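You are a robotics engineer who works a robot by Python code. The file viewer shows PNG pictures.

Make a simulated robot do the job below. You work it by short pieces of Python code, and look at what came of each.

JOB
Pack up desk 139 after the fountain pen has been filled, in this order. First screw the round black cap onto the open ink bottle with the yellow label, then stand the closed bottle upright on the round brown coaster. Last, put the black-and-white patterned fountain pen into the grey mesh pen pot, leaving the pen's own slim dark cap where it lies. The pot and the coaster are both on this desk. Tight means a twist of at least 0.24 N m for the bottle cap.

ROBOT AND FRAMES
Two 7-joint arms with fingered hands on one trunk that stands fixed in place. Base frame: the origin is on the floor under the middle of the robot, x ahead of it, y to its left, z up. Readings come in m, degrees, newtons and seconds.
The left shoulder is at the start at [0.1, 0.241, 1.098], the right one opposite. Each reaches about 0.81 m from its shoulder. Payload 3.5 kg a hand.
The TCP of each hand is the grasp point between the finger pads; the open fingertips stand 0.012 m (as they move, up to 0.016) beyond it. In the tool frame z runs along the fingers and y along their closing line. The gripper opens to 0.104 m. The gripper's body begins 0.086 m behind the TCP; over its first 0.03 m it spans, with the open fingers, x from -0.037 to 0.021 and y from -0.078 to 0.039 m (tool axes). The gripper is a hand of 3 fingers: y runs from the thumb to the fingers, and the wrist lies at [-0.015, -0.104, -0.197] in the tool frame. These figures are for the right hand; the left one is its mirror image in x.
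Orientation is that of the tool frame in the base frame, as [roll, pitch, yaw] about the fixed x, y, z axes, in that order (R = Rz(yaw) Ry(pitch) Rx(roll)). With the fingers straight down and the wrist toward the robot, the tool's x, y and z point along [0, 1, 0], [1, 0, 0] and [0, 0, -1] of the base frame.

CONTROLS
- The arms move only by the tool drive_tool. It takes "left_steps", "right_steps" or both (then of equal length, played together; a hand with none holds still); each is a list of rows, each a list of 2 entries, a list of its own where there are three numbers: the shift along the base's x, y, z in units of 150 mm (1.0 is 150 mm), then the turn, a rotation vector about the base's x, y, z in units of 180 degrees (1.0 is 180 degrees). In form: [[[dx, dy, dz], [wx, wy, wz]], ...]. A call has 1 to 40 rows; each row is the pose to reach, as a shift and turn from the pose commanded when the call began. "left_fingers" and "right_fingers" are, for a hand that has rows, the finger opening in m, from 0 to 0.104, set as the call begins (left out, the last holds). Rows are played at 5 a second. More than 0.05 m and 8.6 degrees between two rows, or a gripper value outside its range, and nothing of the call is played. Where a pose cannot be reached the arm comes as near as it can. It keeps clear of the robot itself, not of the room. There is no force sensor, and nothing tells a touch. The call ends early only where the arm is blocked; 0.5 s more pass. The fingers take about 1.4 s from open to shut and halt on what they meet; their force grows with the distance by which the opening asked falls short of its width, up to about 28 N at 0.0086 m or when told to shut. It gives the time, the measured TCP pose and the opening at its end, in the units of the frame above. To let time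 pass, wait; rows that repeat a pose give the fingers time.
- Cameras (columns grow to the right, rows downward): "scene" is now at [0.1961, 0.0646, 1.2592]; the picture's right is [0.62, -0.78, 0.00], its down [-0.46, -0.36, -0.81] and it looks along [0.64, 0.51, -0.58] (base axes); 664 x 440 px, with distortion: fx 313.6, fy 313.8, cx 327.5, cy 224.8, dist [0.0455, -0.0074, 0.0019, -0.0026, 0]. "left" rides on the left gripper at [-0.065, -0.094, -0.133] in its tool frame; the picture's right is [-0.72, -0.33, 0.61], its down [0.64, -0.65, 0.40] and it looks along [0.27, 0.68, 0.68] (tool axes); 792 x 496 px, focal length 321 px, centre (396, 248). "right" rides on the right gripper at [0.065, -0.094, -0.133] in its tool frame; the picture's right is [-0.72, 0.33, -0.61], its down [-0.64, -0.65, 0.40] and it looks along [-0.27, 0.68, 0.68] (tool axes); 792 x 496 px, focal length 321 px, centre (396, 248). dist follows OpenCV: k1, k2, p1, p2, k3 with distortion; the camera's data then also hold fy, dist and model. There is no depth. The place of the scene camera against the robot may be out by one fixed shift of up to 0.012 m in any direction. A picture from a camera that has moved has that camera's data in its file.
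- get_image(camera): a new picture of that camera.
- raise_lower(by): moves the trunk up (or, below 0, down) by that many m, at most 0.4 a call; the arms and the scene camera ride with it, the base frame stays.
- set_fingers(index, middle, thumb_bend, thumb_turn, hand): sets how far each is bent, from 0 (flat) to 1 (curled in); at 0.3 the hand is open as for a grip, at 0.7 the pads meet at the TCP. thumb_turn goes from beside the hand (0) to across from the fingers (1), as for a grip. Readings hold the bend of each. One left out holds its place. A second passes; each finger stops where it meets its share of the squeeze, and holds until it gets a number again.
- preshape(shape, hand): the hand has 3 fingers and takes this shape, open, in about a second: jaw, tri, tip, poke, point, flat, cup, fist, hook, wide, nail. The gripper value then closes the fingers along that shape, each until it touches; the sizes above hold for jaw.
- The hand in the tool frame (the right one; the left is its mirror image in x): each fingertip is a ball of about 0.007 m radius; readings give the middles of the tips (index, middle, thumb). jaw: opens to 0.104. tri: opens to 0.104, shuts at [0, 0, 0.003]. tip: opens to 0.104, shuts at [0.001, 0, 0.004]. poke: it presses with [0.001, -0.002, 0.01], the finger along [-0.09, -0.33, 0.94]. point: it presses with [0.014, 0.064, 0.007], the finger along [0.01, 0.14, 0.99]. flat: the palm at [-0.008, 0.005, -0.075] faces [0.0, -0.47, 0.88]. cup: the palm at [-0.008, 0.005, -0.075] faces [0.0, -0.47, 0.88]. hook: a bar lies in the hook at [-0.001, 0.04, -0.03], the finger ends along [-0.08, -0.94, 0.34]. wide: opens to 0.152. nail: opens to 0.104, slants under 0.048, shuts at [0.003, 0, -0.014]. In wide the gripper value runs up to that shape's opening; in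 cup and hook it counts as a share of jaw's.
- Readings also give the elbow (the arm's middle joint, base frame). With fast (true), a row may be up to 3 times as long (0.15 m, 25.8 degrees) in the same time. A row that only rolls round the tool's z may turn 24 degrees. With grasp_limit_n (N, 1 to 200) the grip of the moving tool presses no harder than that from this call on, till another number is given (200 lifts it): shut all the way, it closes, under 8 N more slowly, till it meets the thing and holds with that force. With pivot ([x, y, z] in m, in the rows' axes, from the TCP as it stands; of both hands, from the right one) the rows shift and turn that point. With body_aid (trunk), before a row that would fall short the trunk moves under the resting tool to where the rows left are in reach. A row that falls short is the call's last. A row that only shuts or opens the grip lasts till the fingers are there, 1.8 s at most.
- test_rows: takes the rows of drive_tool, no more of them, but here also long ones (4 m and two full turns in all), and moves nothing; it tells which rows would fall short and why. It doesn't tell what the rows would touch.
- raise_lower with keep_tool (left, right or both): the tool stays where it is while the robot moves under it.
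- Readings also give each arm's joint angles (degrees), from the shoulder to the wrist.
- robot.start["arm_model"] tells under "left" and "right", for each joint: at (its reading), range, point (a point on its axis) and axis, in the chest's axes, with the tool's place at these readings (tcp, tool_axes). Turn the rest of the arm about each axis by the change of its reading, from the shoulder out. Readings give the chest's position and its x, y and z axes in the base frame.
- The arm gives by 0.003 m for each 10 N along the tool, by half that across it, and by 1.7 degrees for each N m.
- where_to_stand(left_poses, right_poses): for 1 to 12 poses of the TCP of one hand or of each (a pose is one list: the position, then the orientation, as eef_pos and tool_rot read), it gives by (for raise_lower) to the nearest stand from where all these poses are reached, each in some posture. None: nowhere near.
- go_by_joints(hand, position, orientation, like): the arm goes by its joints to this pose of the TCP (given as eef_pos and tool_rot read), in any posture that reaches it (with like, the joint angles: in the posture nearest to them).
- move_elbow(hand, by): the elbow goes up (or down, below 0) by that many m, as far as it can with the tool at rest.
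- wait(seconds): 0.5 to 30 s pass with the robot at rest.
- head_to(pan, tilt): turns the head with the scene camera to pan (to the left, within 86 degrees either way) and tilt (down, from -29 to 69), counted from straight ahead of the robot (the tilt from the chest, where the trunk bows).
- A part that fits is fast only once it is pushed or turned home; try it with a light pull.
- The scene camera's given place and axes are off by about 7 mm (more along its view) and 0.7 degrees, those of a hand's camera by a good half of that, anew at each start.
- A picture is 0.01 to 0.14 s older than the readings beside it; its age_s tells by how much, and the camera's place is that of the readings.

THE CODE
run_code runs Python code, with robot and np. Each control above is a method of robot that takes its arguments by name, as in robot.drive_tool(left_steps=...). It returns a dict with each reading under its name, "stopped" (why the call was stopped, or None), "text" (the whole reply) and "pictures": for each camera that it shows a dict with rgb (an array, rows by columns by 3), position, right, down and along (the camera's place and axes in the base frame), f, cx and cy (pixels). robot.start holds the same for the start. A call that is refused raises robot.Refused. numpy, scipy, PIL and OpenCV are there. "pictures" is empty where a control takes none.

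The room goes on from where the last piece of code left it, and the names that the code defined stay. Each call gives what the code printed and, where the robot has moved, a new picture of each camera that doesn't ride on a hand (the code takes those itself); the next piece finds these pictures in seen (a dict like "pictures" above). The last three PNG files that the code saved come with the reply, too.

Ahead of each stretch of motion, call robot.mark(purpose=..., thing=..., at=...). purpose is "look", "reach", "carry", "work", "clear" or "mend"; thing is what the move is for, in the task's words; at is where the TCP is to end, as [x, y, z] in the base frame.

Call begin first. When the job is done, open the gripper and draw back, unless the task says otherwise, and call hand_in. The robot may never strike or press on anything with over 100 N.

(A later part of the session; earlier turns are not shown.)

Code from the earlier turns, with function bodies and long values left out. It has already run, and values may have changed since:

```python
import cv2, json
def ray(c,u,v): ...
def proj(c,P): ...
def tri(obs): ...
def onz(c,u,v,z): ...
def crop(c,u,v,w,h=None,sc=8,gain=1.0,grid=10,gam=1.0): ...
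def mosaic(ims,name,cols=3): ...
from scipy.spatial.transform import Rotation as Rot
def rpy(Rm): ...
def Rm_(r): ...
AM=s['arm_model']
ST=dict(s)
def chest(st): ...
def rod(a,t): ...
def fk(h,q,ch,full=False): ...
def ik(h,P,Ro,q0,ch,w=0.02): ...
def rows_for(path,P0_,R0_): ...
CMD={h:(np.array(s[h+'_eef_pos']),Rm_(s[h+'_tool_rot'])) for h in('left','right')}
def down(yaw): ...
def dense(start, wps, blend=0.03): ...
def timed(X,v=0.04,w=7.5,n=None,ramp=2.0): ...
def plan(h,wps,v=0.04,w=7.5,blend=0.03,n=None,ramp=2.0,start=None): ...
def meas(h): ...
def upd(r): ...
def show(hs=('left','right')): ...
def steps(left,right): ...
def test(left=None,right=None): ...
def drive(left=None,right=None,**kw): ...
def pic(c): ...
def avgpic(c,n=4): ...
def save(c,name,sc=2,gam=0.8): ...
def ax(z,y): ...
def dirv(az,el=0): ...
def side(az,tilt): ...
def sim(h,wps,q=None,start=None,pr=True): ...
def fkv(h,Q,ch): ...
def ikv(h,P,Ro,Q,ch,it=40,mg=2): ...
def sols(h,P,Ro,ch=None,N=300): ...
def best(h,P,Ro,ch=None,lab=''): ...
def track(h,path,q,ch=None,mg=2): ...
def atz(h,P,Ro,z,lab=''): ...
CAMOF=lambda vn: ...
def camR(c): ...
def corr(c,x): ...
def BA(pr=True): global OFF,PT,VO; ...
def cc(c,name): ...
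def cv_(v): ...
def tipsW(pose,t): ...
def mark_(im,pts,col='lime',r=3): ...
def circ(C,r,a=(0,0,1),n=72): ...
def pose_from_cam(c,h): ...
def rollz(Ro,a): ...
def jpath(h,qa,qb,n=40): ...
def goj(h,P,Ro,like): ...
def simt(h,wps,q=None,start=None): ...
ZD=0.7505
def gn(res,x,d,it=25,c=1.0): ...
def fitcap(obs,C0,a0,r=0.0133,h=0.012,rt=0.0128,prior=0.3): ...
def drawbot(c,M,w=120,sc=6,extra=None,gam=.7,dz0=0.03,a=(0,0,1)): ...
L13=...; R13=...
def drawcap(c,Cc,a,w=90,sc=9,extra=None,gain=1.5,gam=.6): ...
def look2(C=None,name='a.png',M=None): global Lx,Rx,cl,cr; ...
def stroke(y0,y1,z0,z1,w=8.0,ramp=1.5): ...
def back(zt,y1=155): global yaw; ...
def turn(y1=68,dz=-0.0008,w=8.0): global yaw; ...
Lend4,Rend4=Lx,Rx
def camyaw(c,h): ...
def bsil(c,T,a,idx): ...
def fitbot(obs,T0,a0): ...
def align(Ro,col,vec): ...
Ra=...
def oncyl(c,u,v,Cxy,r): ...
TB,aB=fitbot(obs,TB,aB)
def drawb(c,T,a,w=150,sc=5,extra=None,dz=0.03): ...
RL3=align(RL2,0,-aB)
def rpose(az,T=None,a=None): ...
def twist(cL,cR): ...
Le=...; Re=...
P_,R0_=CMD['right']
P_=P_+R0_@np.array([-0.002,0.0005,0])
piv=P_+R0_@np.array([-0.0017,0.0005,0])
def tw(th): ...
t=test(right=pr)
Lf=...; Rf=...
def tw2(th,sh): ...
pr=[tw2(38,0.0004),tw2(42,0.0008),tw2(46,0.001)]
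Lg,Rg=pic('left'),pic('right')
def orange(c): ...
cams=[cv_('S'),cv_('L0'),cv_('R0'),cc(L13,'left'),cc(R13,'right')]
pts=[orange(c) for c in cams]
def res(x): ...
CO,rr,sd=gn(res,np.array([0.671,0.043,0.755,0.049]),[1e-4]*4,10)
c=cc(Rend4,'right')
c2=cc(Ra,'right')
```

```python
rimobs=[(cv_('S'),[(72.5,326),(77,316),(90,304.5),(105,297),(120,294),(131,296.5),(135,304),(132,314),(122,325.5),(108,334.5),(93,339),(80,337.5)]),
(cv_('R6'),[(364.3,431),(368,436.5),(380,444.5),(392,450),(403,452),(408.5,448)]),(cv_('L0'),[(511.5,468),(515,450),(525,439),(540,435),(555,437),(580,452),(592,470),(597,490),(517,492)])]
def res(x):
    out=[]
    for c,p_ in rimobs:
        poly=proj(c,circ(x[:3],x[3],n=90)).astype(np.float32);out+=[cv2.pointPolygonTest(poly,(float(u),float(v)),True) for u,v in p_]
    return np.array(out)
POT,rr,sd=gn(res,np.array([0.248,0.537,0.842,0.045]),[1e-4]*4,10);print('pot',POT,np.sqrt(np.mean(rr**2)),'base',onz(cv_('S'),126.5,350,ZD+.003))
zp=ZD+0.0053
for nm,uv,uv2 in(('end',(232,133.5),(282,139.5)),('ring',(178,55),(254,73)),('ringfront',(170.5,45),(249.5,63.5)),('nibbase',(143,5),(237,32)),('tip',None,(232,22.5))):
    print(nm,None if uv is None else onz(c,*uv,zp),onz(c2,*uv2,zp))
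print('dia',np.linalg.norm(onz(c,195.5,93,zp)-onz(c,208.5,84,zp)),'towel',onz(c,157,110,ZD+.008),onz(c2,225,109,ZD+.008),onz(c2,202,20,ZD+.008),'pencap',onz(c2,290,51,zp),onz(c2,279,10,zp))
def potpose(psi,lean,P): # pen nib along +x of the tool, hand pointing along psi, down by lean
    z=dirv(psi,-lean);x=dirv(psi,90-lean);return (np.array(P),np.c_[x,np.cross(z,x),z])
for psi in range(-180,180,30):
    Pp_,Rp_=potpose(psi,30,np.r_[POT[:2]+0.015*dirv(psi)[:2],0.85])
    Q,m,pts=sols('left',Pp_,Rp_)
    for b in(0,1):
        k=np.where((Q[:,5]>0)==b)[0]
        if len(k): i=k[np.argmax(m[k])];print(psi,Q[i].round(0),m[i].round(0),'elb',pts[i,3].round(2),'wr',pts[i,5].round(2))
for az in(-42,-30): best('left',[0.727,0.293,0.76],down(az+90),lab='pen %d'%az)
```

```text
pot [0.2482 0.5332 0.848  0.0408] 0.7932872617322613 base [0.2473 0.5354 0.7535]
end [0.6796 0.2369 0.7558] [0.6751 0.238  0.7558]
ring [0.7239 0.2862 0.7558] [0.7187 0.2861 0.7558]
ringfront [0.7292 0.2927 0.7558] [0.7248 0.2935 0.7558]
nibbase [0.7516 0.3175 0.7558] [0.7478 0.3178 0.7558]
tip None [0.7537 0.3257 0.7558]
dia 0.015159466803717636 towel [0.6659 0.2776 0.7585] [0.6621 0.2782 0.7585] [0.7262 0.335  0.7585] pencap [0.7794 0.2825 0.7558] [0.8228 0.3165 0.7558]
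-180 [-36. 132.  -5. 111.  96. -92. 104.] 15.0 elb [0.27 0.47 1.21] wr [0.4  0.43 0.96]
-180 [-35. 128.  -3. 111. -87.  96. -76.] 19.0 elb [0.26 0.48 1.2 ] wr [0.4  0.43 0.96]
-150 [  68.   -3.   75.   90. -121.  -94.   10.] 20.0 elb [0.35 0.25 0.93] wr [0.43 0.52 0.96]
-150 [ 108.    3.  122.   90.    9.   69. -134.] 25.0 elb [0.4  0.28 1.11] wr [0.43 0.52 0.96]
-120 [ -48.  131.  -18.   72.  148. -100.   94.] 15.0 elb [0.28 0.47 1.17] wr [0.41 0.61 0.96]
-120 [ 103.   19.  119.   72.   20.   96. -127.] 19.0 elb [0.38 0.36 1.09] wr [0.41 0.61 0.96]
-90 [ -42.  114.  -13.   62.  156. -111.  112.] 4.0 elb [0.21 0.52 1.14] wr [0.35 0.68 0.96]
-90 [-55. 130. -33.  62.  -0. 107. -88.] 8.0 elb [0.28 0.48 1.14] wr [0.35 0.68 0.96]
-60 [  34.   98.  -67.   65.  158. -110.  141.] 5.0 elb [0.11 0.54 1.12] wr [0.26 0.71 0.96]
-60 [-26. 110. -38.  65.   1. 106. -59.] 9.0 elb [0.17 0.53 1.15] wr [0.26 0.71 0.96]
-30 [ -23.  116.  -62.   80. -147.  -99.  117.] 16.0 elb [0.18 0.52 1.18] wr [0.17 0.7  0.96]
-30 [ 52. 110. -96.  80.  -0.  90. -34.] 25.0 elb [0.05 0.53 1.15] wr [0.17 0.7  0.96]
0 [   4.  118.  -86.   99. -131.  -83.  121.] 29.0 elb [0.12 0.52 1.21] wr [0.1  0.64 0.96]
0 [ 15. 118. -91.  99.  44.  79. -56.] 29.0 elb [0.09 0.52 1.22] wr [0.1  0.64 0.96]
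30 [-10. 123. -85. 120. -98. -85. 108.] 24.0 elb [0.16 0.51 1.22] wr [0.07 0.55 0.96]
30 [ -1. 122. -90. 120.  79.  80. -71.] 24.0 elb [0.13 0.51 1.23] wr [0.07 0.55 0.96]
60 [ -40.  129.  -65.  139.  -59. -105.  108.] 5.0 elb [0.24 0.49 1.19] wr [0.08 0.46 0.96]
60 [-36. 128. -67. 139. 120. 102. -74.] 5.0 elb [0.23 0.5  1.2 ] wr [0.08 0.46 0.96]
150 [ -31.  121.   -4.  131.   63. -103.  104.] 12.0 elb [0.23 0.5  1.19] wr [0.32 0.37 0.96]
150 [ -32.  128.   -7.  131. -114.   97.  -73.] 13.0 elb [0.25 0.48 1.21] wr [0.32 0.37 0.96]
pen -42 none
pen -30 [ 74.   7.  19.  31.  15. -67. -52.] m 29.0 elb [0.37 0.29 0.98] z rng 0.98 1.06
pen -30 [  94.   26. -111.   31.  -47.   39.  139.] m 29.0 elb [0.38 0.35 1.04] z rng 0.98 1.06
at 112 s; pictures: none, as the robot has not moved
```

```python
def track2(h,path,Q,ch=None,gain=0.15,mg=3):
    # batch tracking with joint-limit avoidance in the null space
    ch=ch or chest(ST);rg=np.array(AM[h]['range']);mid=rg.mean(1);half=(rg[:,1]-rg[:,0])/2;Q=np.array(Q,float);E=np.zeros(len(Q));Mg=np.full(len(Q),999.);hist=[]
    for P,Ro in path:
        p_,r_,pts,axs=fkv(h,Q,ch)
        J=np.concatenate([np.cross(axs,p_[:,None]-pts),0.2*axs],2).transpose(0,2,1);nv=np.linalg.svd(J)[2][:,-1]
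        u=(Q-mid)/half;g=-(u**9)*60;Q=Q+nv*np.clip((nv*g).sum(1,keepdims=True)*gain,-3,3)
        Q,e,pts=ikv(h,P,Ro,Q,ch,it=5,mg=mg);E=np.maximum(E,e);Mg=np.minimum(Mg,np.minimum(Q-rg[:,0],rg[:,1]-Q).min(1));hist.append((Q.copy(),pts))
    return Q,E,Mg,hist
PEN0=np.array([0.6765,0.2365,zp]);pd=dirv(48.8)
Pgp=PEN0+0.076*pd;Pgp[2]=0.765
Qs,m,pts=sols('left',Pgp,down(55),N=400);print(len(Qs))
sel=[];
for b in(0,1):
    k=np.where((Qs[:,5]>0)==b)[0];k=k[np.argsort(Qs[k,2])];sel+=list(k[np.linspace(0,len(k)-1,8).astype(int)])
Q0=Qs[sel];print(Q0.round(0))
st=(Pgp,down(55))
for psi in(-180,-165,-150,-135,-120,150,30,0):
  for lean in(25,):
    end=potpose(psi,lean,np.r_[POT[:2]+0.012*dirv(psi)[:2],0.86])
    up=(end[0]+0.1*end[1][:,0],end[1])
    path=plan('left',[(Pgp+[-0.01,0,0.06],down(55)),up,end],start=st,v=0.015,w=3,ramp=0.01)
    Q,E,Mg,hist=track2('left',path,Q0)
    for i in np.where(E<0.002)[0]: print(psi,lean,'from',Q0[i].round(0),'to',Q[i].round(0),'margin',Mg[i].round(0),'elb',hist[-1][1][i,3].round(2))
```

```text
200
[[  97.   21. -131.   23.  162.  -43.  -58.]
 [  91.   24.  -99.   23.  127.  -47.  -50.]
 [  85.   23.  -68.   23.   96.  -52.  -47.]
 [  80.   20.  -41.   23.   71.  -58.  -48.]
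 [  79.   17.  -24.   23.   56.  -61.  -50.]
 [  78.   10.   14.   24.   22.  -66.  -57.]
 [  83.    3.   59.   24.  -20.  -66.  -67.]
 [  99.    6.  145.   24. -101.  -51.  -77.]
 [  99.   19. -145.   23.   -2.   42.  118.]
 [  95.   23. -118.   23.  -33.   44.  126.]
 [  88.   24.  -84.   23.  -68.   49.  132.]
 [  79.   18.  -27.   23. -121.   60.  131.]
 [  78.   11.    9.   23. -153.   65.  124.]
 [  83.    3.   57.   23.  162.   66.  113.]
 [  92.    2.  104.   23.  119.   60.  105.]
 [  99.    6.  145.   23.   79.   51.  103.]]
-180 25 from [ 83.   3.  59.  24. -20. -66. -67.] to [ 40.  -7.  46. 108. -98. -95. -15.] margin 3.0 elb [0.26 0.23 0.84]
-165 25 from [ 83.   3.  59.  24. -20. -66. -67.] to [  51.   -4.   55.   97. -108.  -99.   -6.] margin 4.0 elb [0.3  0.24 0.87]
-150 25 from [ 83.   3.  59.  24. -20. -66. -67.] to [  61.    0.   67.   86. -118. -103.    4.] margin 4.0 elb [0.33 0.27 0.91]
-135 25 from [ 83.   3.  59.  24. -20. -66. -67.] to [  72.    7.   79.   76. -127. -108.   16.] margin 4.0 elb [0.36 0.3  0.95]
150 25 from [ 83.   3.  59.  24. -20. -66. -67.] to [ 21. -11.  36. 130. -76. -84. -29.] margin 3.0 elb [0.17 0.2  0.8 ]
30 25 from [ 85.  23. -68.  23.  96. -52. -47.] to [  57.  131. -117.  121.   55.   51.  -62.] margin 6.0 elb [-0.03  0.49  1.22]
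30 25 from [ 80.  20. -41.  23.  71. -58. -48.] to [  82.  141. -121.  121.   27.   36.  -38.] margin 4.0 elb [-0.11  0.45  1.16]
30 25 from [ 79.  17. -24.  23.  56. -61. -50.] to [ -23.    9.   80.  121.  104.  -79. -132.] margin 13.0 elb [-0.07  0.31  0.86]
30 25 from [ 78.  10.  14.  24.  22. -66. -57.] to [  -9.    7.   87.  121.   96.  -93. -130.] margin 13.0 elb [-0.01  0.31  0.82]
30 25 from [  79.   18.  -27.   23. -121.   60.  131.] to [-24.   9.  80. 121. -76.  78.  48.] margin 13.0 elb [-0.07  0.31  0.86]
30 25 from [  78.   11.    9.   23. -153.   65.  124.] to [-14.   8.  85. 121. -81.  88.  50.] margin 12.0 elb [-0.03  0.31  0.83]
30 25 from [ 99.   6. 145.  23.  79.  51. 103.] to [150.  57. 103. 121.  88. 102. -78.] margin 3.0 elb [0.2  0.51 1.2 ]
0 25 from [ 79.  17. -24.  23.  56. -61. -50.] to [ -22.   27.   77.   99.  117. -102. -148.] margin 13.0 elb [-0.04  0.4   0.88]
0 25 from [ 78.  10.  14.  24.  22. -66. -57.] to [ -19.   26.   78.   99.  114. -106. -146.] margin 6.0 elb [-0.03  0.4   0.87]
0 25 from [ 88.  24. -84.  23. -68.  49. 132.] to [ 122.  142. -115.   99.  -35.   76.   10.] margin 5.0 elb [-0.11  0.45  1.02]
0 25 from [  79.   18.  -27.   23. -121.   60.  131.] to [-25.  27.  75.  99. -61. 100.  31.] margin 15.0 elb [-0.05  0.4   0.89]
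0 25 from [  78.   11.    9.   23. -153.   65.  124.] to [-21.  26.  77.  99. -64. 104.  33.] margin 9.0 elb [-0.04  0.4   0.88]
0 25 from [ 99.   6. 145.  23.  79.  51. 103.] to [151.  60. 106.  99.  63. 102. -74.] margin 3.0 elb [0.19 0.52 1.19]
at 112 s; pictures: none, as the robot has not moved
```

```python
for az in(-41,-30,110,125,139):
    Pt=[0.722,0.288,0.765]
    t=robot.test_rows(**steps([([0.62,0.3,0.9],down(90 if az<0 else 150)),(Pt,down(az+90))],None))
    print(az,robot.where_to_stand(left_poses=[[*Pt,180,0,az+90]])['text'],'|',t['text'].split('\n')[0])
for psi in(-150,0,30):
    P,Ro=potpose(psi,25,np.r_[POT[:2]+0.012*dirv(psi)[:2],0.86]);print('rev',psi,robot.where_to_stand(left_poses=[[*P,*rpy(Ro)]])['text'])
for x in(0.8,0.85,0.9,0.95):
    t=robot.test_rows(**steps([([0.62,0.3,0.9],down(90)),([x,0.24,0.8],down(90))],None));print(x,t['text'].split('\n')[0])
```

```text
-41 by: -0.1 | every row is in reach
-30 by: -0.1 | every row is in reach
110 by: None | left hand would fall short: row 2 (row 2: the arm is stretched; short by 0.059 m and 18.0 degrees; the last pose is in reach with the trunk moved by -0.15 m; with body_aid the robot looks for a place from which the rows are in reach)
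125 by: None | left hand would fall short: row 2 (row 2: the arm is stretched; short by 0.071 m and 28.0 degrees; no clear posture reaches the last pose from here; with body_aid the robot looks for a place from which the rows are in reach)
139 by: None | left hand would fall short: row 2 (row 2: the arm is stretched; short by 0.077 m and 38.0 degrees; no clear posture reaches the last pose from here; with body_aid the robot looks for a place from which the rows are in reach)
rev -150 by: 0.0
rev 0 by: 0.0
rev 30 by: 0.0
0.8 left hand would fall short: row 2 (row 2: the arm is stretched; short by 0.023 m and 0.0 degrees; the last pose is in reach with the trunk moved by -0.15 m; with body_aid the robot looks for a place from which the rows are in reach)
0.85 left hand would fall short: row 2 (row 2: the arm is stretched; short by 0.076 m and 0.0 degrees; the last pose is in reach with the trunk moved by -0.15 m; with body_aid the robot looks for a place from which the rows are in reach)
0.9 left hand would fall short: row 2 (row 2: the arm is stretched; short by 0.126 m and 0.0 degrees; no clear posture reaches the last pose from here; with body_aid the robot looks for a place from which the rows are in reach)
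0.95 left hand would fall short: row 2 (row 2: the arm is stretched; short by 0.177 m and 0.0 degrees; no clear posture reaches the last pose from here; with body_aid the robot looks for a place from which the rows are in reach)
at 112 s; pictures: scene
```

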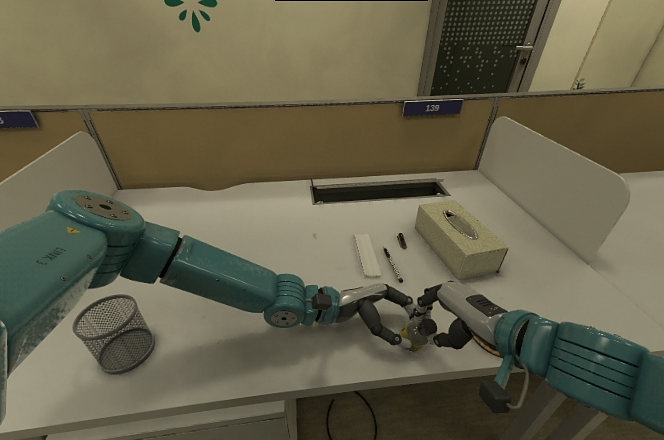

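```python
robot.mark(purpose='work',thing='round black cap',at=tw2(32,0.001)[0].tolist())
drive(right=[tw2(40,0.001),tw2(34,0.001),tw2(32,0.001)]);show(['left'])
PLr=CMD['left'][0]-0.07*RL3[:,2]+[0,0,0.02]
pl=[CMD['left']]*3+plan('left',[(CMD['left'][0]-0.035*RL3[:,2],RL3),(PLr,RL3)],v=0.025,blend=0.02)
Pc=np.r_[CO[:2]+[0.002,0.0],CO[2]+0.068-0.003+0.016]-down(128)@np.array([-0.0025,0,0])
P_,R0_=CMD['right']
pr=[CMD['right']]*6+plan('right',[(P_+[0.005,-0.005,0.03],R0_),(Pc+[0,0,0.012],down(128)),(Pc,down(128))],v=0.024,w=5,blend=0.02)
t=test(pl,pr);print(len(pl),len(pr))
if 'every row is in reach' in t['text']:
    robot.mark(purpose='carry',thing='closed ink bottle',at=(Pc-[0,0,0.016]).tolist())
    drive(pl,pr,left_fingers=0.066)
    Lh,Rh,Sh=pic('left'),pic('right'),pic('scene');cl,cr,cs=cc(Lh,'left'),cc(Rh,'right'),cc(Sh,'scene')
    Pm2,Rm2=pose_from_cam(Rh,'right');TBh=Pm2+Rm2@np.array([-0.001,-0.001,-0.004]);up=np.array([0,0,1.])
    ims=[drawb(cl,TBh,up,112,5),drawb(cr,TBh,up,186,3),drawb(cs,TBh,up,80,7)]
    for im,c in zip(ims,(cl,cr,cs)): mark_(im,proj(c,circ(CO[:3],CO[3])),'white',1);mark_(im,proj(c,CO[:3]),'white',2)
    mosaic(ims,'a.png');save(Lh,'left.png')
```

```text
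t 113.5 stopped None chest [0.0807, -0.0009, 1.1021]
right [0.5567, 0.1412, 0.8185] [156.3, -5.5, 160.3] w 0.0033 err mm [-0.1  1.2  1.5] deg [ 0.03  0.06 -0.39]
   q [106.8, 4.3, -125.4, 75.8, -137.9, -7.1, -115.5] elbow [0.404, -0.24, 1.1006] tips [[0.006, 0.0019, 0.0013], [-0.0106, 0.002, 0.001], [0.0151, 0.0064, -0.0055]]
t 113.5 stopped None chest [0.0807, -0.0009, 1.1021]
left [0.5561, 0.1577, 0.7824] [168.5, 65.9, 81.7] w 0.0318 err mm [-0.7 -2.9  2.8] deg [-0.21 -0.27 -0.53]
   q [77.8, 56.9, -107.1, 93.9, 66.3, 20.4, 74.8] elbow [0.2669, 0.4804, 1.0109] tips [[-0.0067, 0.0245, 0.0041], [0.0106, 0.0251, 0.0032], [-0.0003, -0.0235, 0.0027]]
right hand would fall short: row 14, 15, 16, 17, 18 (row 14: joint 3, 5 at its end (1 is at the shoulder); short by 0.009 m and 3.0 degrees; another posture of the arm reaches the last pose; with body_aid the robot looks for a place from which the rows are in reach)
left fingertips at the last pose, as now bent (base frame): [[0.575, 0.219, 0.835], [0.577, 0.226, 0.819], [0.529, 0.22, 0.826]]
right fingertips at the last pose, as now bent (base frame): [[0.671, 0.051, 0.837], [0.681, 0.038, 0.837], [0.669, 0.061, 0.843]]
9 18
at 114 s; pictures: scene
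```

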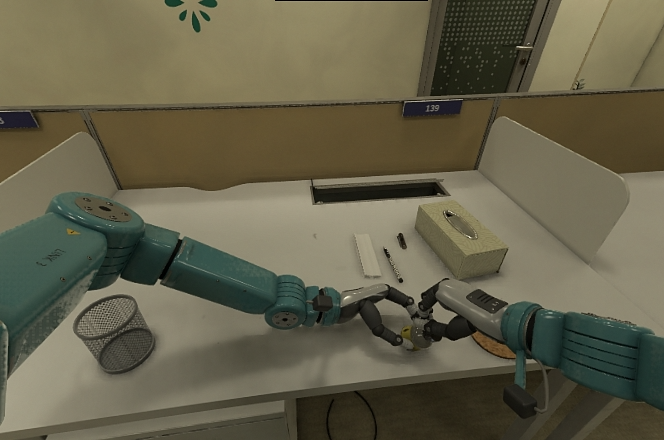

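```python
Lh,Rh,Sh=pic('left'),pic('right'),pic('scene');cl,cr,cs=cc(Lh,'left'),cc(Rh,'right'),cc(Sh,'scene')
T=np.r_[tipsW(meas('left'),ST['left_fingertips']),tipsW(meas('right'),ST['right_fingertips'])]
mosaic([drawb(cl,TB,aB,160,5,T,0.02),drawb(cr,TB,aB,160,5,T,0.02)],'a.png',2);drawb(cs,TB,aB,80,10,T,0.02).save('b.png')
print(twist(Lh,Rh))
```

```text
[np.float64(-0.22), np.float64(-0.38)]
at 114 s; pictures: a.png, b.png
```

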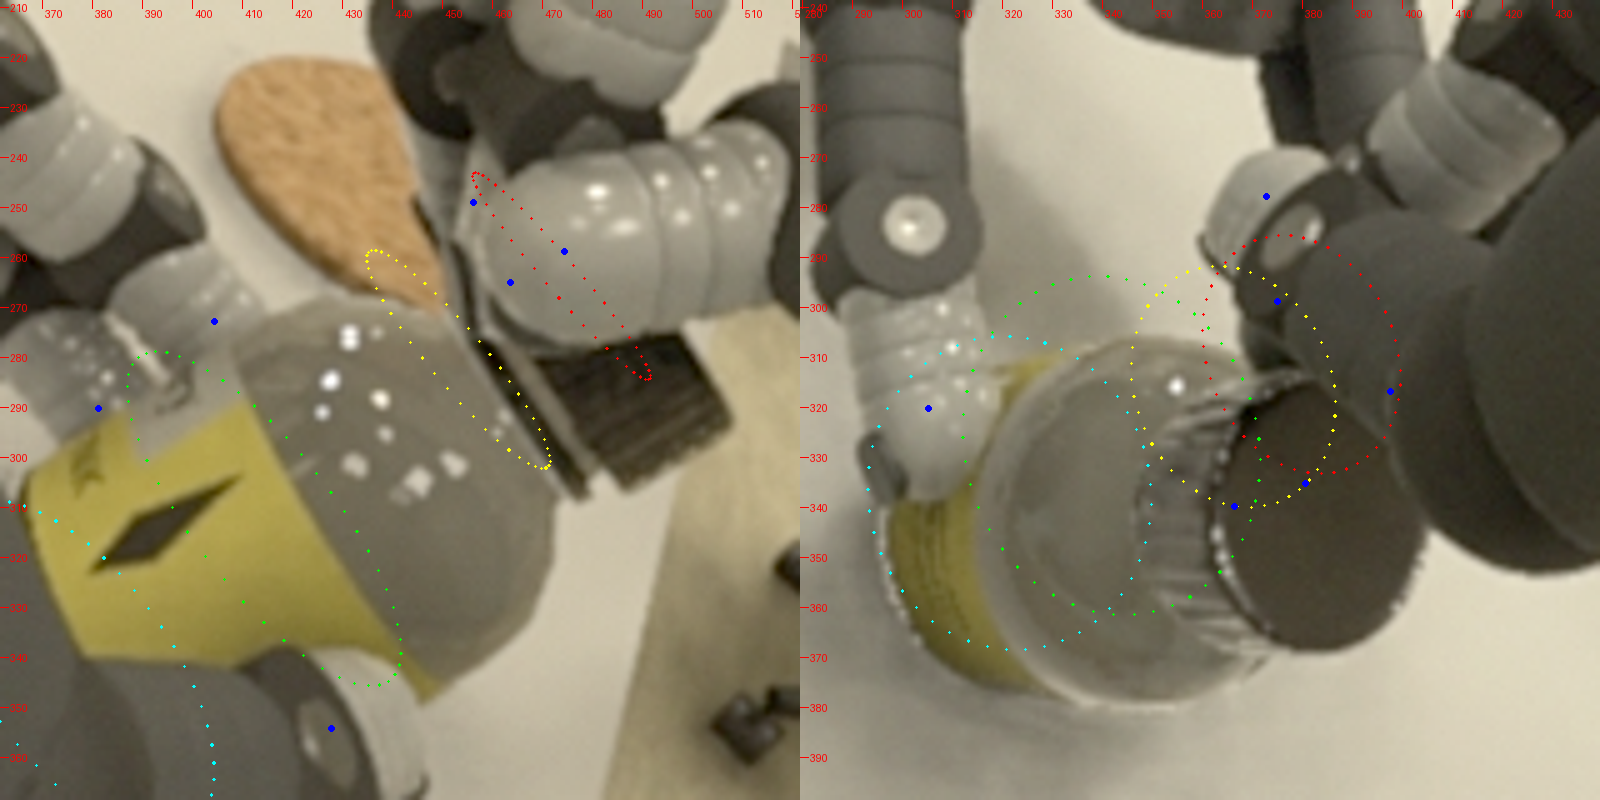

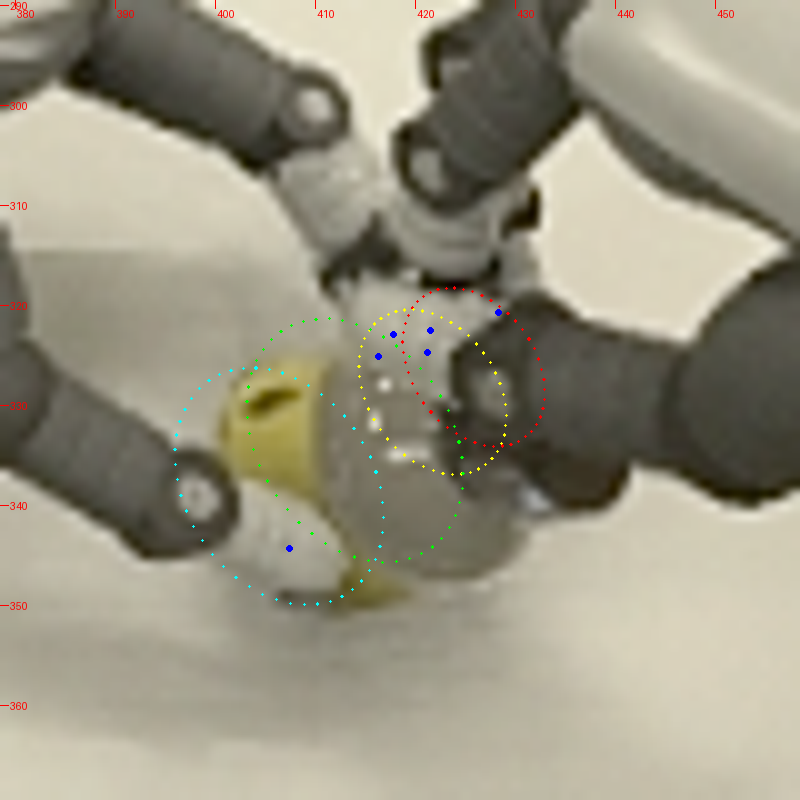

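```python
obs=[(cl,[4,5,6],[(364,304),(385,291),(405,278),(456,342),(447,348)]),(cl,[5],[(407,281),(411,291),(420,311),(433,333),(445,346)]),(cl,[0,1],[(497,301),(498,277),(504,287)]),(cl,[1],[(466,283),(476,296),(485,306)]),
(cr,[0],[(364,335),(363,348),(367,360),(375,368),(384,369.5),(396,364),(403,352)]),(cr,[1],[(353,324),(347,337),(347,350),(351,363),(359,371)]),(cr,[5],[(316,335),(315,350),(320,365),(330,375)]),(cr,[6],[(297.5,340),(300,355),(308,368),(320,376)])]
TB2,aB2=fitbot(obs,TB+[0,-.014,-.005],[0,-.68,.73]);print(TB2,aB2,'tilt',np.degrees(np.arccos(aB2[2])),'base',TB2-0.068*aB2,'lowest',(TB2-0.067*aB2)[2]-0.0195*np.hypot(*aB2[:2]))
for nm,p_ in zip(('Li','Lm','Lt','Ri','Rm','Rt'),T):
    d=p_-TB2;print(nm,p_,'axial',(-d@aB2).round(4),'radial',np.linalg.norm(d-(d@aB2)*aB2).round(4))
Pm,Rm=pose_from_cam(Lh,'left');Pm2,Rm2=pose_from_cam(Rh,'right')
k=((TB2-Pm)@Rm)[0]/(aB2@Rm)[0];print('axis in left tool',aB2@Rm,(TB2-k*aB2-Pm)@Rm,k);print('cap top in right tool',(TB2-Pm2)@Rm2,aB2@Rm2)
mosaic([drawb(cl,TB2,aB2,160,5,T,0.02),drawb(cr,TB2,aB2,160,5,T,0.02)],'a.png',2);print(ST['right_bend'],ST['left_bend'])
```

```text
rms 1.28 sd [0.0002 0.0002 0.0002 0.0094 0.0059]
[0.5556 0.1217 0.8141] [-0.0627 -0.5863  0.8076] tilt 36.13306687987327 base [0.5598 0.1616 0.7592] lowest 0.7484630858954548
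Li [0.5804 0.1522 0.7889] axial 0.0398 radial 0.0244
Lm [0.5819 0.16   0.7735] axial 0.0569 radial 0.0239
Lt [0.5329 0.1542 0.7797] axial 0.0454 radial 0.0263
Ri [0.5518 0.1454 0.8187] axial 0.0099 radial 0.0223
Rm [0.5674 0.1397 0.8174] axial 0.0086 radial 0.02
Rt [0.5445 0.1495 0.8275] axial 0.0047 radial 0.0324
axis in left tool [-0.9784 -0.0201  0.2057] [-0.     0.001  0.01 ] 0.04506624770920263
cap top in right tool [-0.0031 -0.0175 -0.004 ] [-0.0642 -0.197  -0.9783]
[0.72, 0.72, 0.75, 0.95] [0.57, 0.57, 0.57, 1.0]
at 114 s; pictures: a.png
```

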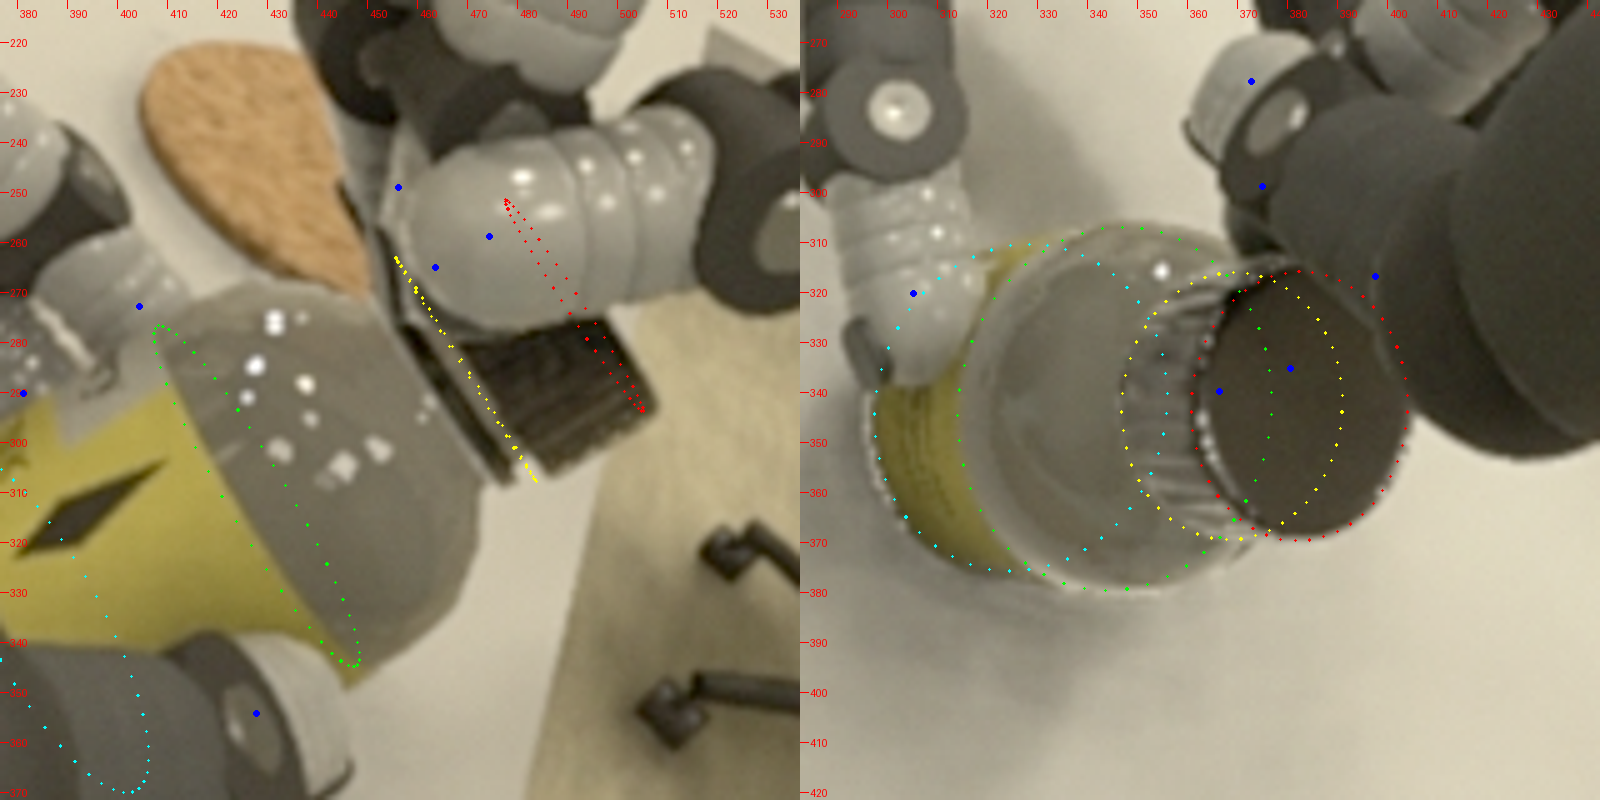

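```python
P_,R0_=CMD['right']
pr=[(P_+R0_@np.array(d),R0_) for d in([0,0.003,0],[0,0.007,-0.002],[0,0.009,-0.009],[0,0.009,-0.019],[0,0.008,-0.028])]
t=test(right=pr)
if 'every row is in reach' in t['text']:
    robot.mark(purpose='mend',thing='closed ink bottle',at=pr[-1][0].tolist())
    drive(right=pr);show(['left'])
    Li,Ri=pic('left'),pic('right');cl,cr=cc(Li,'left'),cc(Ri,'right')
    T=np.r_[tipsW(meas('left'),ST['left_fingertips']),tipsW(meas('right'),ST['right_fingertips'])]
    mosaic([drawb(cl,TB2,aB2,160,5,T,0.025),drawb(cr,TB2,aB2,133,6,T,0.025)],'a.png',2)
```

```text
every row is in reach
right fingertips at the last pose, as now bent (base frame): [[0.552, 0.139, 0.847], [0.567, 0.133, 0.845], [0.545, 0.143, 0.855]]
t 115.1 stopped None chest [0.0809, -0.0006, 1.102]
right [0.5578, 0.1341, 0.8459] [156.6, -5.3, 160.2] w 0.0 err mm [-0.3 -1.3  0.2] deg [-0.32 -0.03 -0.46]
   q [111.7, 5.3, -126.8, 79.2, -136.7, -7.4, -113.2] elbow [0.4032, -0.2423, 1.1281] tips [[0.0044, 0.0009, 0.0012], [-0.01, -0.0064, -0.0027], [0.0147, 0.0075, -0.0036]]
t 115.1 stopped None chest [0.0809, -0.0006, 1.102]
left [0.5572, 0.1598, 0.7818] [169.3, 66.1, 82.9] w 0.0319 err mm [ 0.4 -0.8  2.2] deg [-0.37  0.08 -0.06]
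   q [78.0, 57.1, -107.3, 93.8, 66.2, 20.5, 75.3] elbow [0.2677, 0.48, 1.0122] tips [[-0.0056, 0.0235, 0.004], [0.0106, 0.0251, 0.0032], [-0.0003, -0.0235, 0.0027]]
at 115 s; pictures: scene, a.png
```

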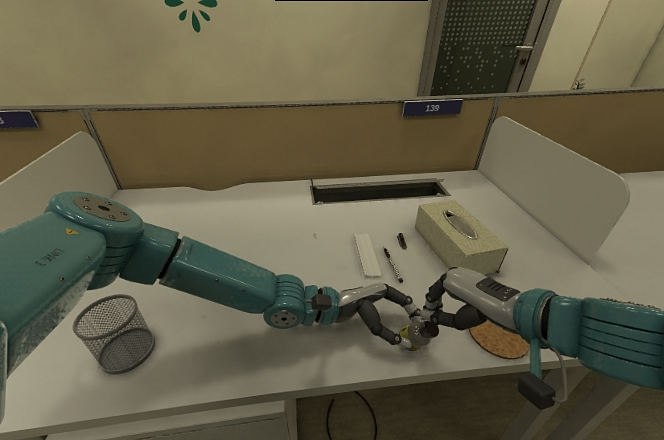

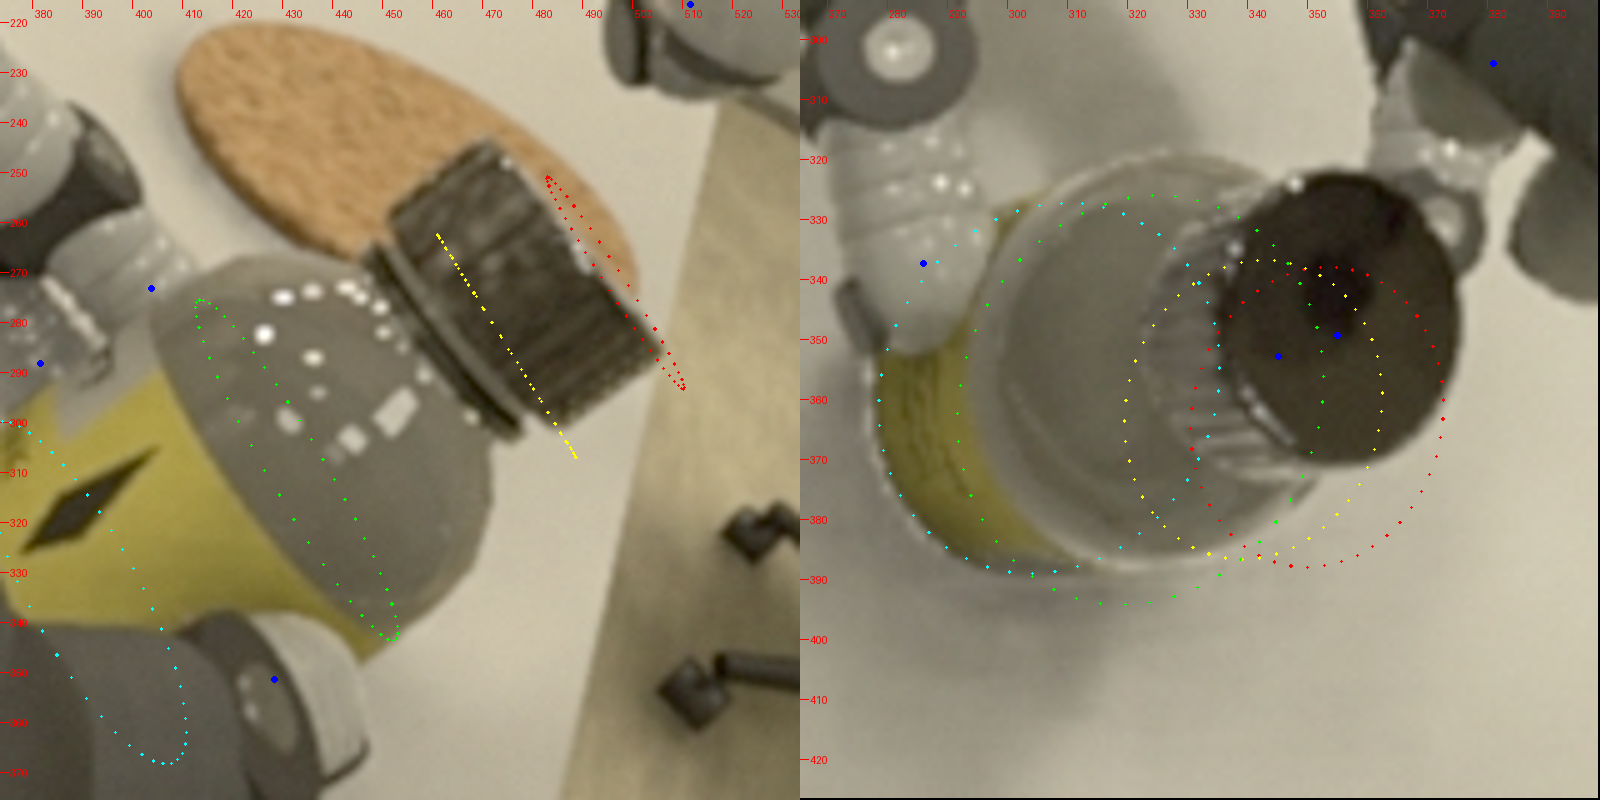

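```python
obs=[(cl,[4,5,6],[(380,296),(400,280),(456,340)]),(cl,[5],[(402.5,282),(408,296),(417,311),(430,329),(443,345)]),(cl,[0,1],[(470.5,243.5),(480,253),(500,277.5),(452,257),(461,249),(495,294),(486,300.5)]),(cl,[1],[(453,263),(462,276),(472,289),(482,300)]),
(cr,[0],[(356,322),(367,327),(374,338),(375,350),(370,363),(358,370.5),(346,367),(338,357),(335,345),(339,332)]),(cr,[1],[(326,340),(323,350),(326,362),(334,371)]),(cr,[5],[(295,345),(293.5,360),(297,374),(306,384)]),(cr,[6],[(278,355),(280,370),(287,383),(298,389)])]
TB3,aB3=fitbot(obs,TB+[0,-.004,-.001],[-.05,-.5,.86]);print(TB3,aB3,'tilt',np.degrees(np.arccos(aB3[2])))
Pm,Rm=pose_from_cam(Li,'left');k=((TB3-Pm)@Rm)[0]/(aB3@Rm)[0];print('axis in left tool',aB3@Rm,(TB3-k*aB3-Pm)@Rm,k)
mosaic([drawb(cl,TB3,aB3,160,5,T,0.025),drawb(cr,TB3,aB3,133,6,T,0.025)],'a.png',2)
Tc=TB3+np.array([0.0015,0.0005,0])
for az in(20,5):
    g=rpose(az,Tc,aB3);pre=(g[0]-0.026*g[1][:,2],g[1])
    pr=plan('right',[pre,g],v=0.012,w=7,blend=0.015)
    Pc=np.r_[CO[:2]+[0.002,0.0],CO[2]+0.068-0.003+0.016]-down(110)@np.array([-0.0025,0,0])
    pr2=plan('right',[(g[0]+[0.005,-0.005,0.03],g[1]),(Pc+[0,0,0.012],down(110)),(Pc,down(110))],v=0.024,w=5,blend=0.02,start=g)
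    print(az,len(pr),len(pr2));test(right=pr+pr2)
```

```text
rms 1.09 sd [0.0002 0.0002 0.0002 0.0089 0.006 ]
[0.5562 0.1299 0.8178] [-0.0419 -0.4621  0.8858] tilt 27.64707115720442
axis in left tool [-0.998   0.0036  0.0636] [-0.      0.0008  0.0094] 0.04631140885591034
20 12 10
every row is in reach
right fingertips at the last pose, as now bent (base frame): [[0.673, 0.05, 0.836], [0.671, 0.034, 0.84], [0.675, 0.062, 0.842]]
5 14 10
every row is in reach
right fingertips at the last pose, as now bent (base frame): [[0.673, 0.05, 0.836], [0.671, 0.034, 0.84], [0.675, 0.062, 0.842]]
at 115 s; pictures: scene, a.png
```

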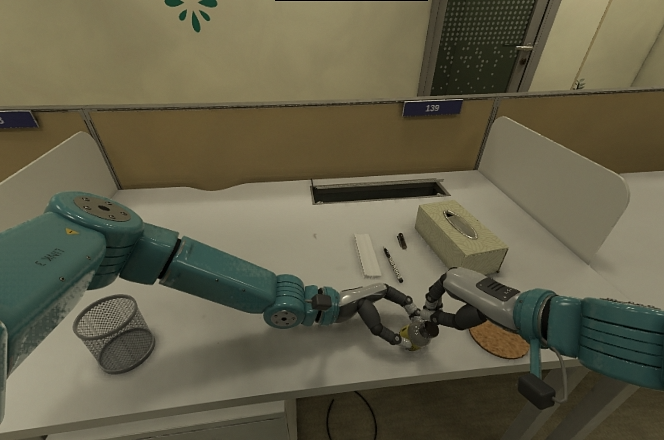

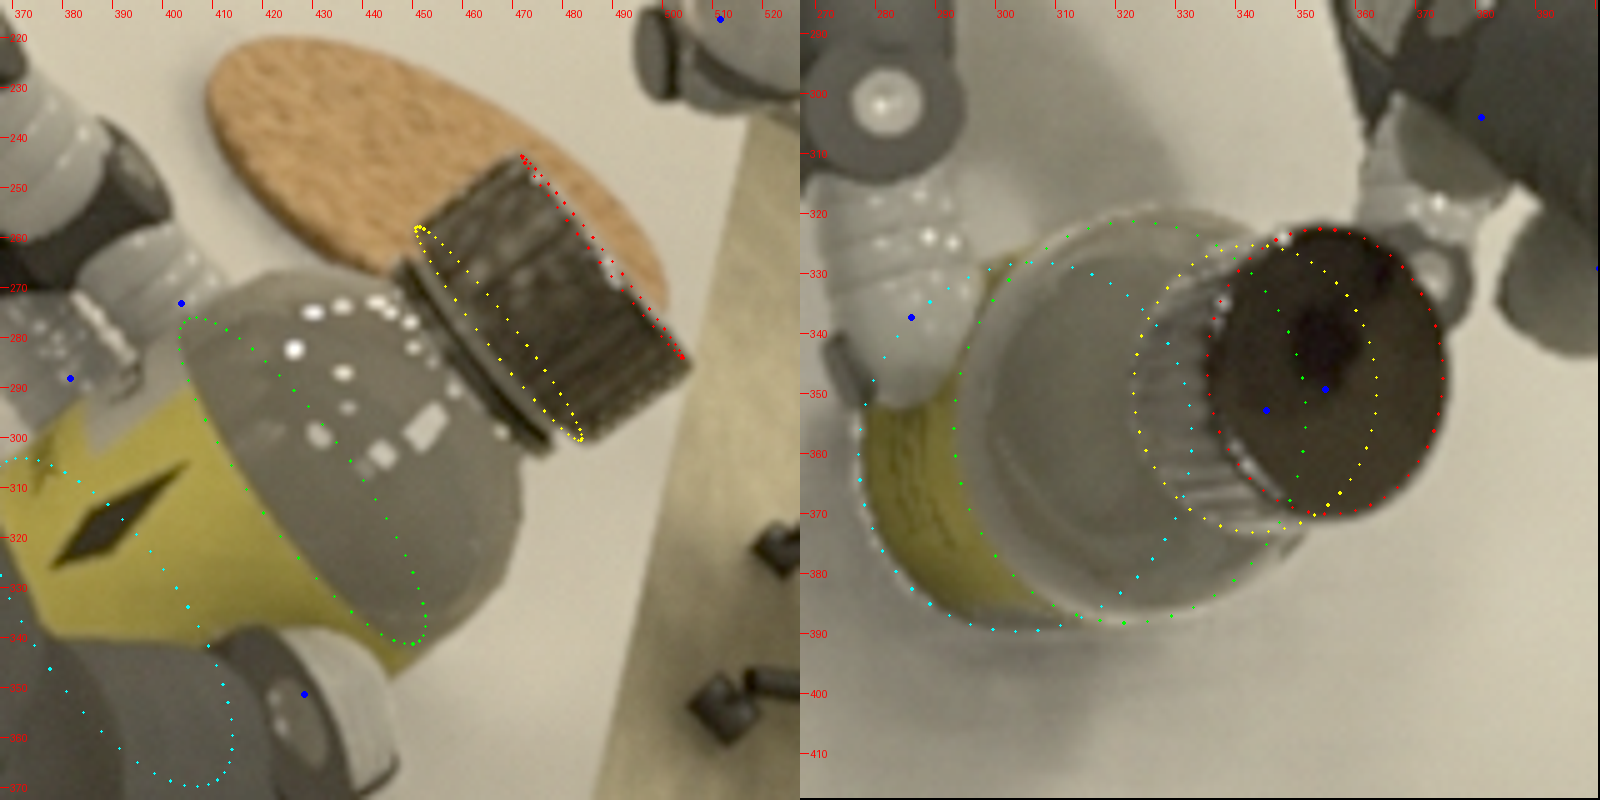

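```python
g=rpose(15,Tc,aB3);pre=(g[0]-0.026*g[1][:,2],g[1])
pr=[CMD['right']]+plan('right',[pre,g],v=0.011,w=7,blend=0.012)
t=test(right=pr)
if 'every row is in reach' in t['text']:
    robot.mark(purpose='mend',thing='closed ink bottle',at=g[0].tolist())
    drive(right=pr,right_fingers=0.048);show(['left'])
    Lj,Rj=pic('left'),pic('right');cl,cr=cc(Lj,'left'),cc(Rj,'right')
    T=np.r_[tipsW(meas('left'),ST['left_fingertips']),tipsW(meas('right'),ST['right_fingertips'])]
    mosaic([drawb(cl,TB3,aB3,160,5,T,0.015),drawb(cr,TB3,aB3,100,8,T,0.005)],'a.png',2)
```

```text
every row is in reach
right fingertips at the last pose, as now bent (base frame): [[0.556, 0.139, 0.817], [0.553, 0.122, 0.813], [0.559, 0.146, 0.828]]
t 119.1 stopped None chest [0.0809, -0.0006, 1.102]
right [0.5578, 0.133, 0.8171] [171.0, -26.3, 104.6] w 0.0472 err mm [ 0.6 -1.   0.8] deg [ 0.07  0.22 -0.31]
   q [86.1, 9.3, -93.8, 90.7, -151.6, 52.0, -82.2] elbow [0.3898, -0.2605, 1.0083] tips [[0.0056, 0.0308, 0.0043], [-0.0115, 0.0303, 0.0041], [-0.0002, -0.0315, 0.0035]]
t 119.1 stopped None chest [0.0809, -0.0006, 1.102]
left [0.5572, 0.1603, 0.7818] [169.5, 66.0, 83.2] w 0.0319 err mm [ 0.4 -0.3  2.2] deg [-0.26  0.15  0.06]
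   q [78.0, 57.2, -107.4, 93.8, 66.2, 20.4, 75.4] elbow [0.2677, 0.48, 1.0122] tips [[-0.0059, 0.024, 0.0037], [0.0106, 0.0251, 0.0032], [0.0001, -0.0227, 0.0033]]
at 119 s; pictures: scene, a.png
```

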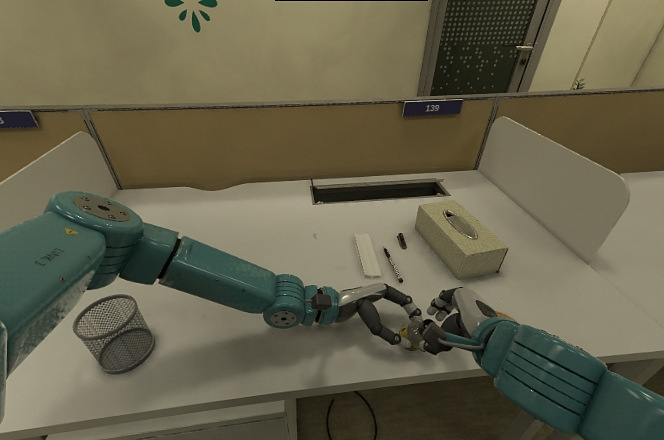

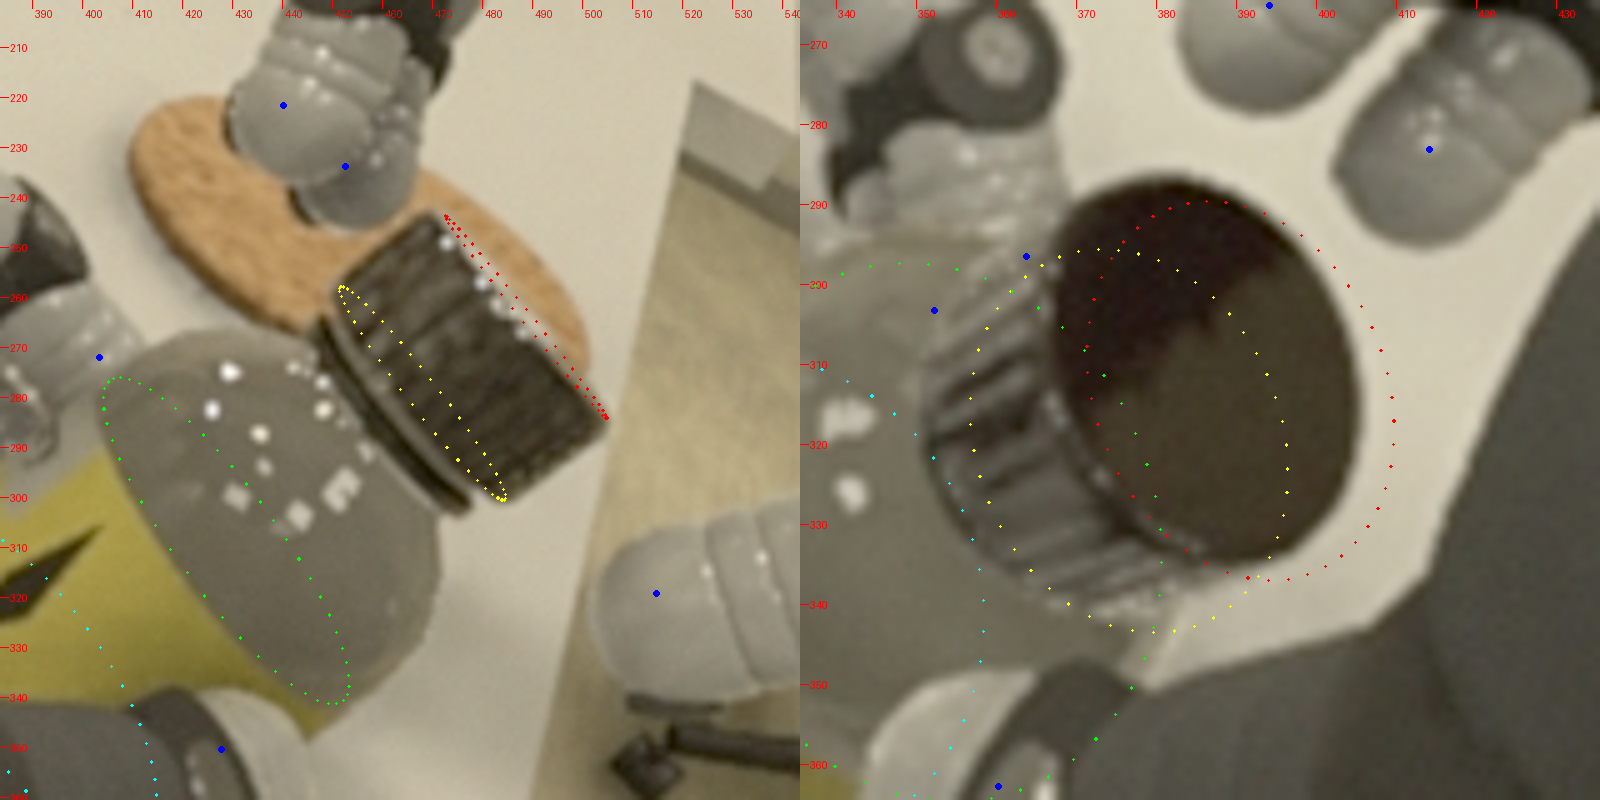

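```python
P_,R0_=CMD['right'];Pn=P_+R0_@np.array([0.003,0.0003,0.001])
drive(right=[(Pn,R0_)]*5,right_fingers=0.0,grasp_limit_n=7);show(['left'])
Lj,Rj=pic('left'),pic('right');cl,cr=cc(Lj,'left'),cc(Rj,'right');print(twist(Lj,Rj))
T=np.r_[tipsW(meas('left'),ST['left_fingertips']),tipsW(meas('right'),ST['right_fingertips'])]
mosaic([drawb(cl,TB3,aB3,160,5,T,0.015),drawb(cr,TB3,aB3,100,8,T,0.005)],'a.png',2)
```

```text
t 120.6 stopped None chest [0.081, -0.0006, 1.102]
right [0.5551, 0.1348, 0.8172] [170.9, -26.3, 104.6] w 0.0238 err mm [-1.8 -2.3  0.4] deg [ 0.09  0.13 -0.35]
   q [86.1, 8.8, -93.8, 90.5, -151.8, 52.3, -82.0] elbow [0.389, -0.2603, 1.006] tips [[0.0061, 0.0182, 0.004], [-0.0111, 0.0183, 0.0034], [0.0012, -0.0198, 0.0029]]
t 120.6 stopped None chest [0.081, -0.0006, 1.102]
left [0.5573, 0.1603, 0.7819] [169.0, 65.9, 82.7] w 0.0319 err mm [ 0.5 -0.3  2.3] deg [-0.18 -0.06  0.02]
   q [78.0, 57.1, -107.4, 93.8, 66.1, 20.5, 75.3] elbow [0.2677, 0.48, 1.0122] tips [[-0.0059, 0.024, 0.0037], [0.0111, 0.025, 0.0037], [-0.0006, -0.0227, 0.0031]]
[np.float64(-0.13), np.float64(-0.42)]
at 121 s; pictures: scene, a.png
```

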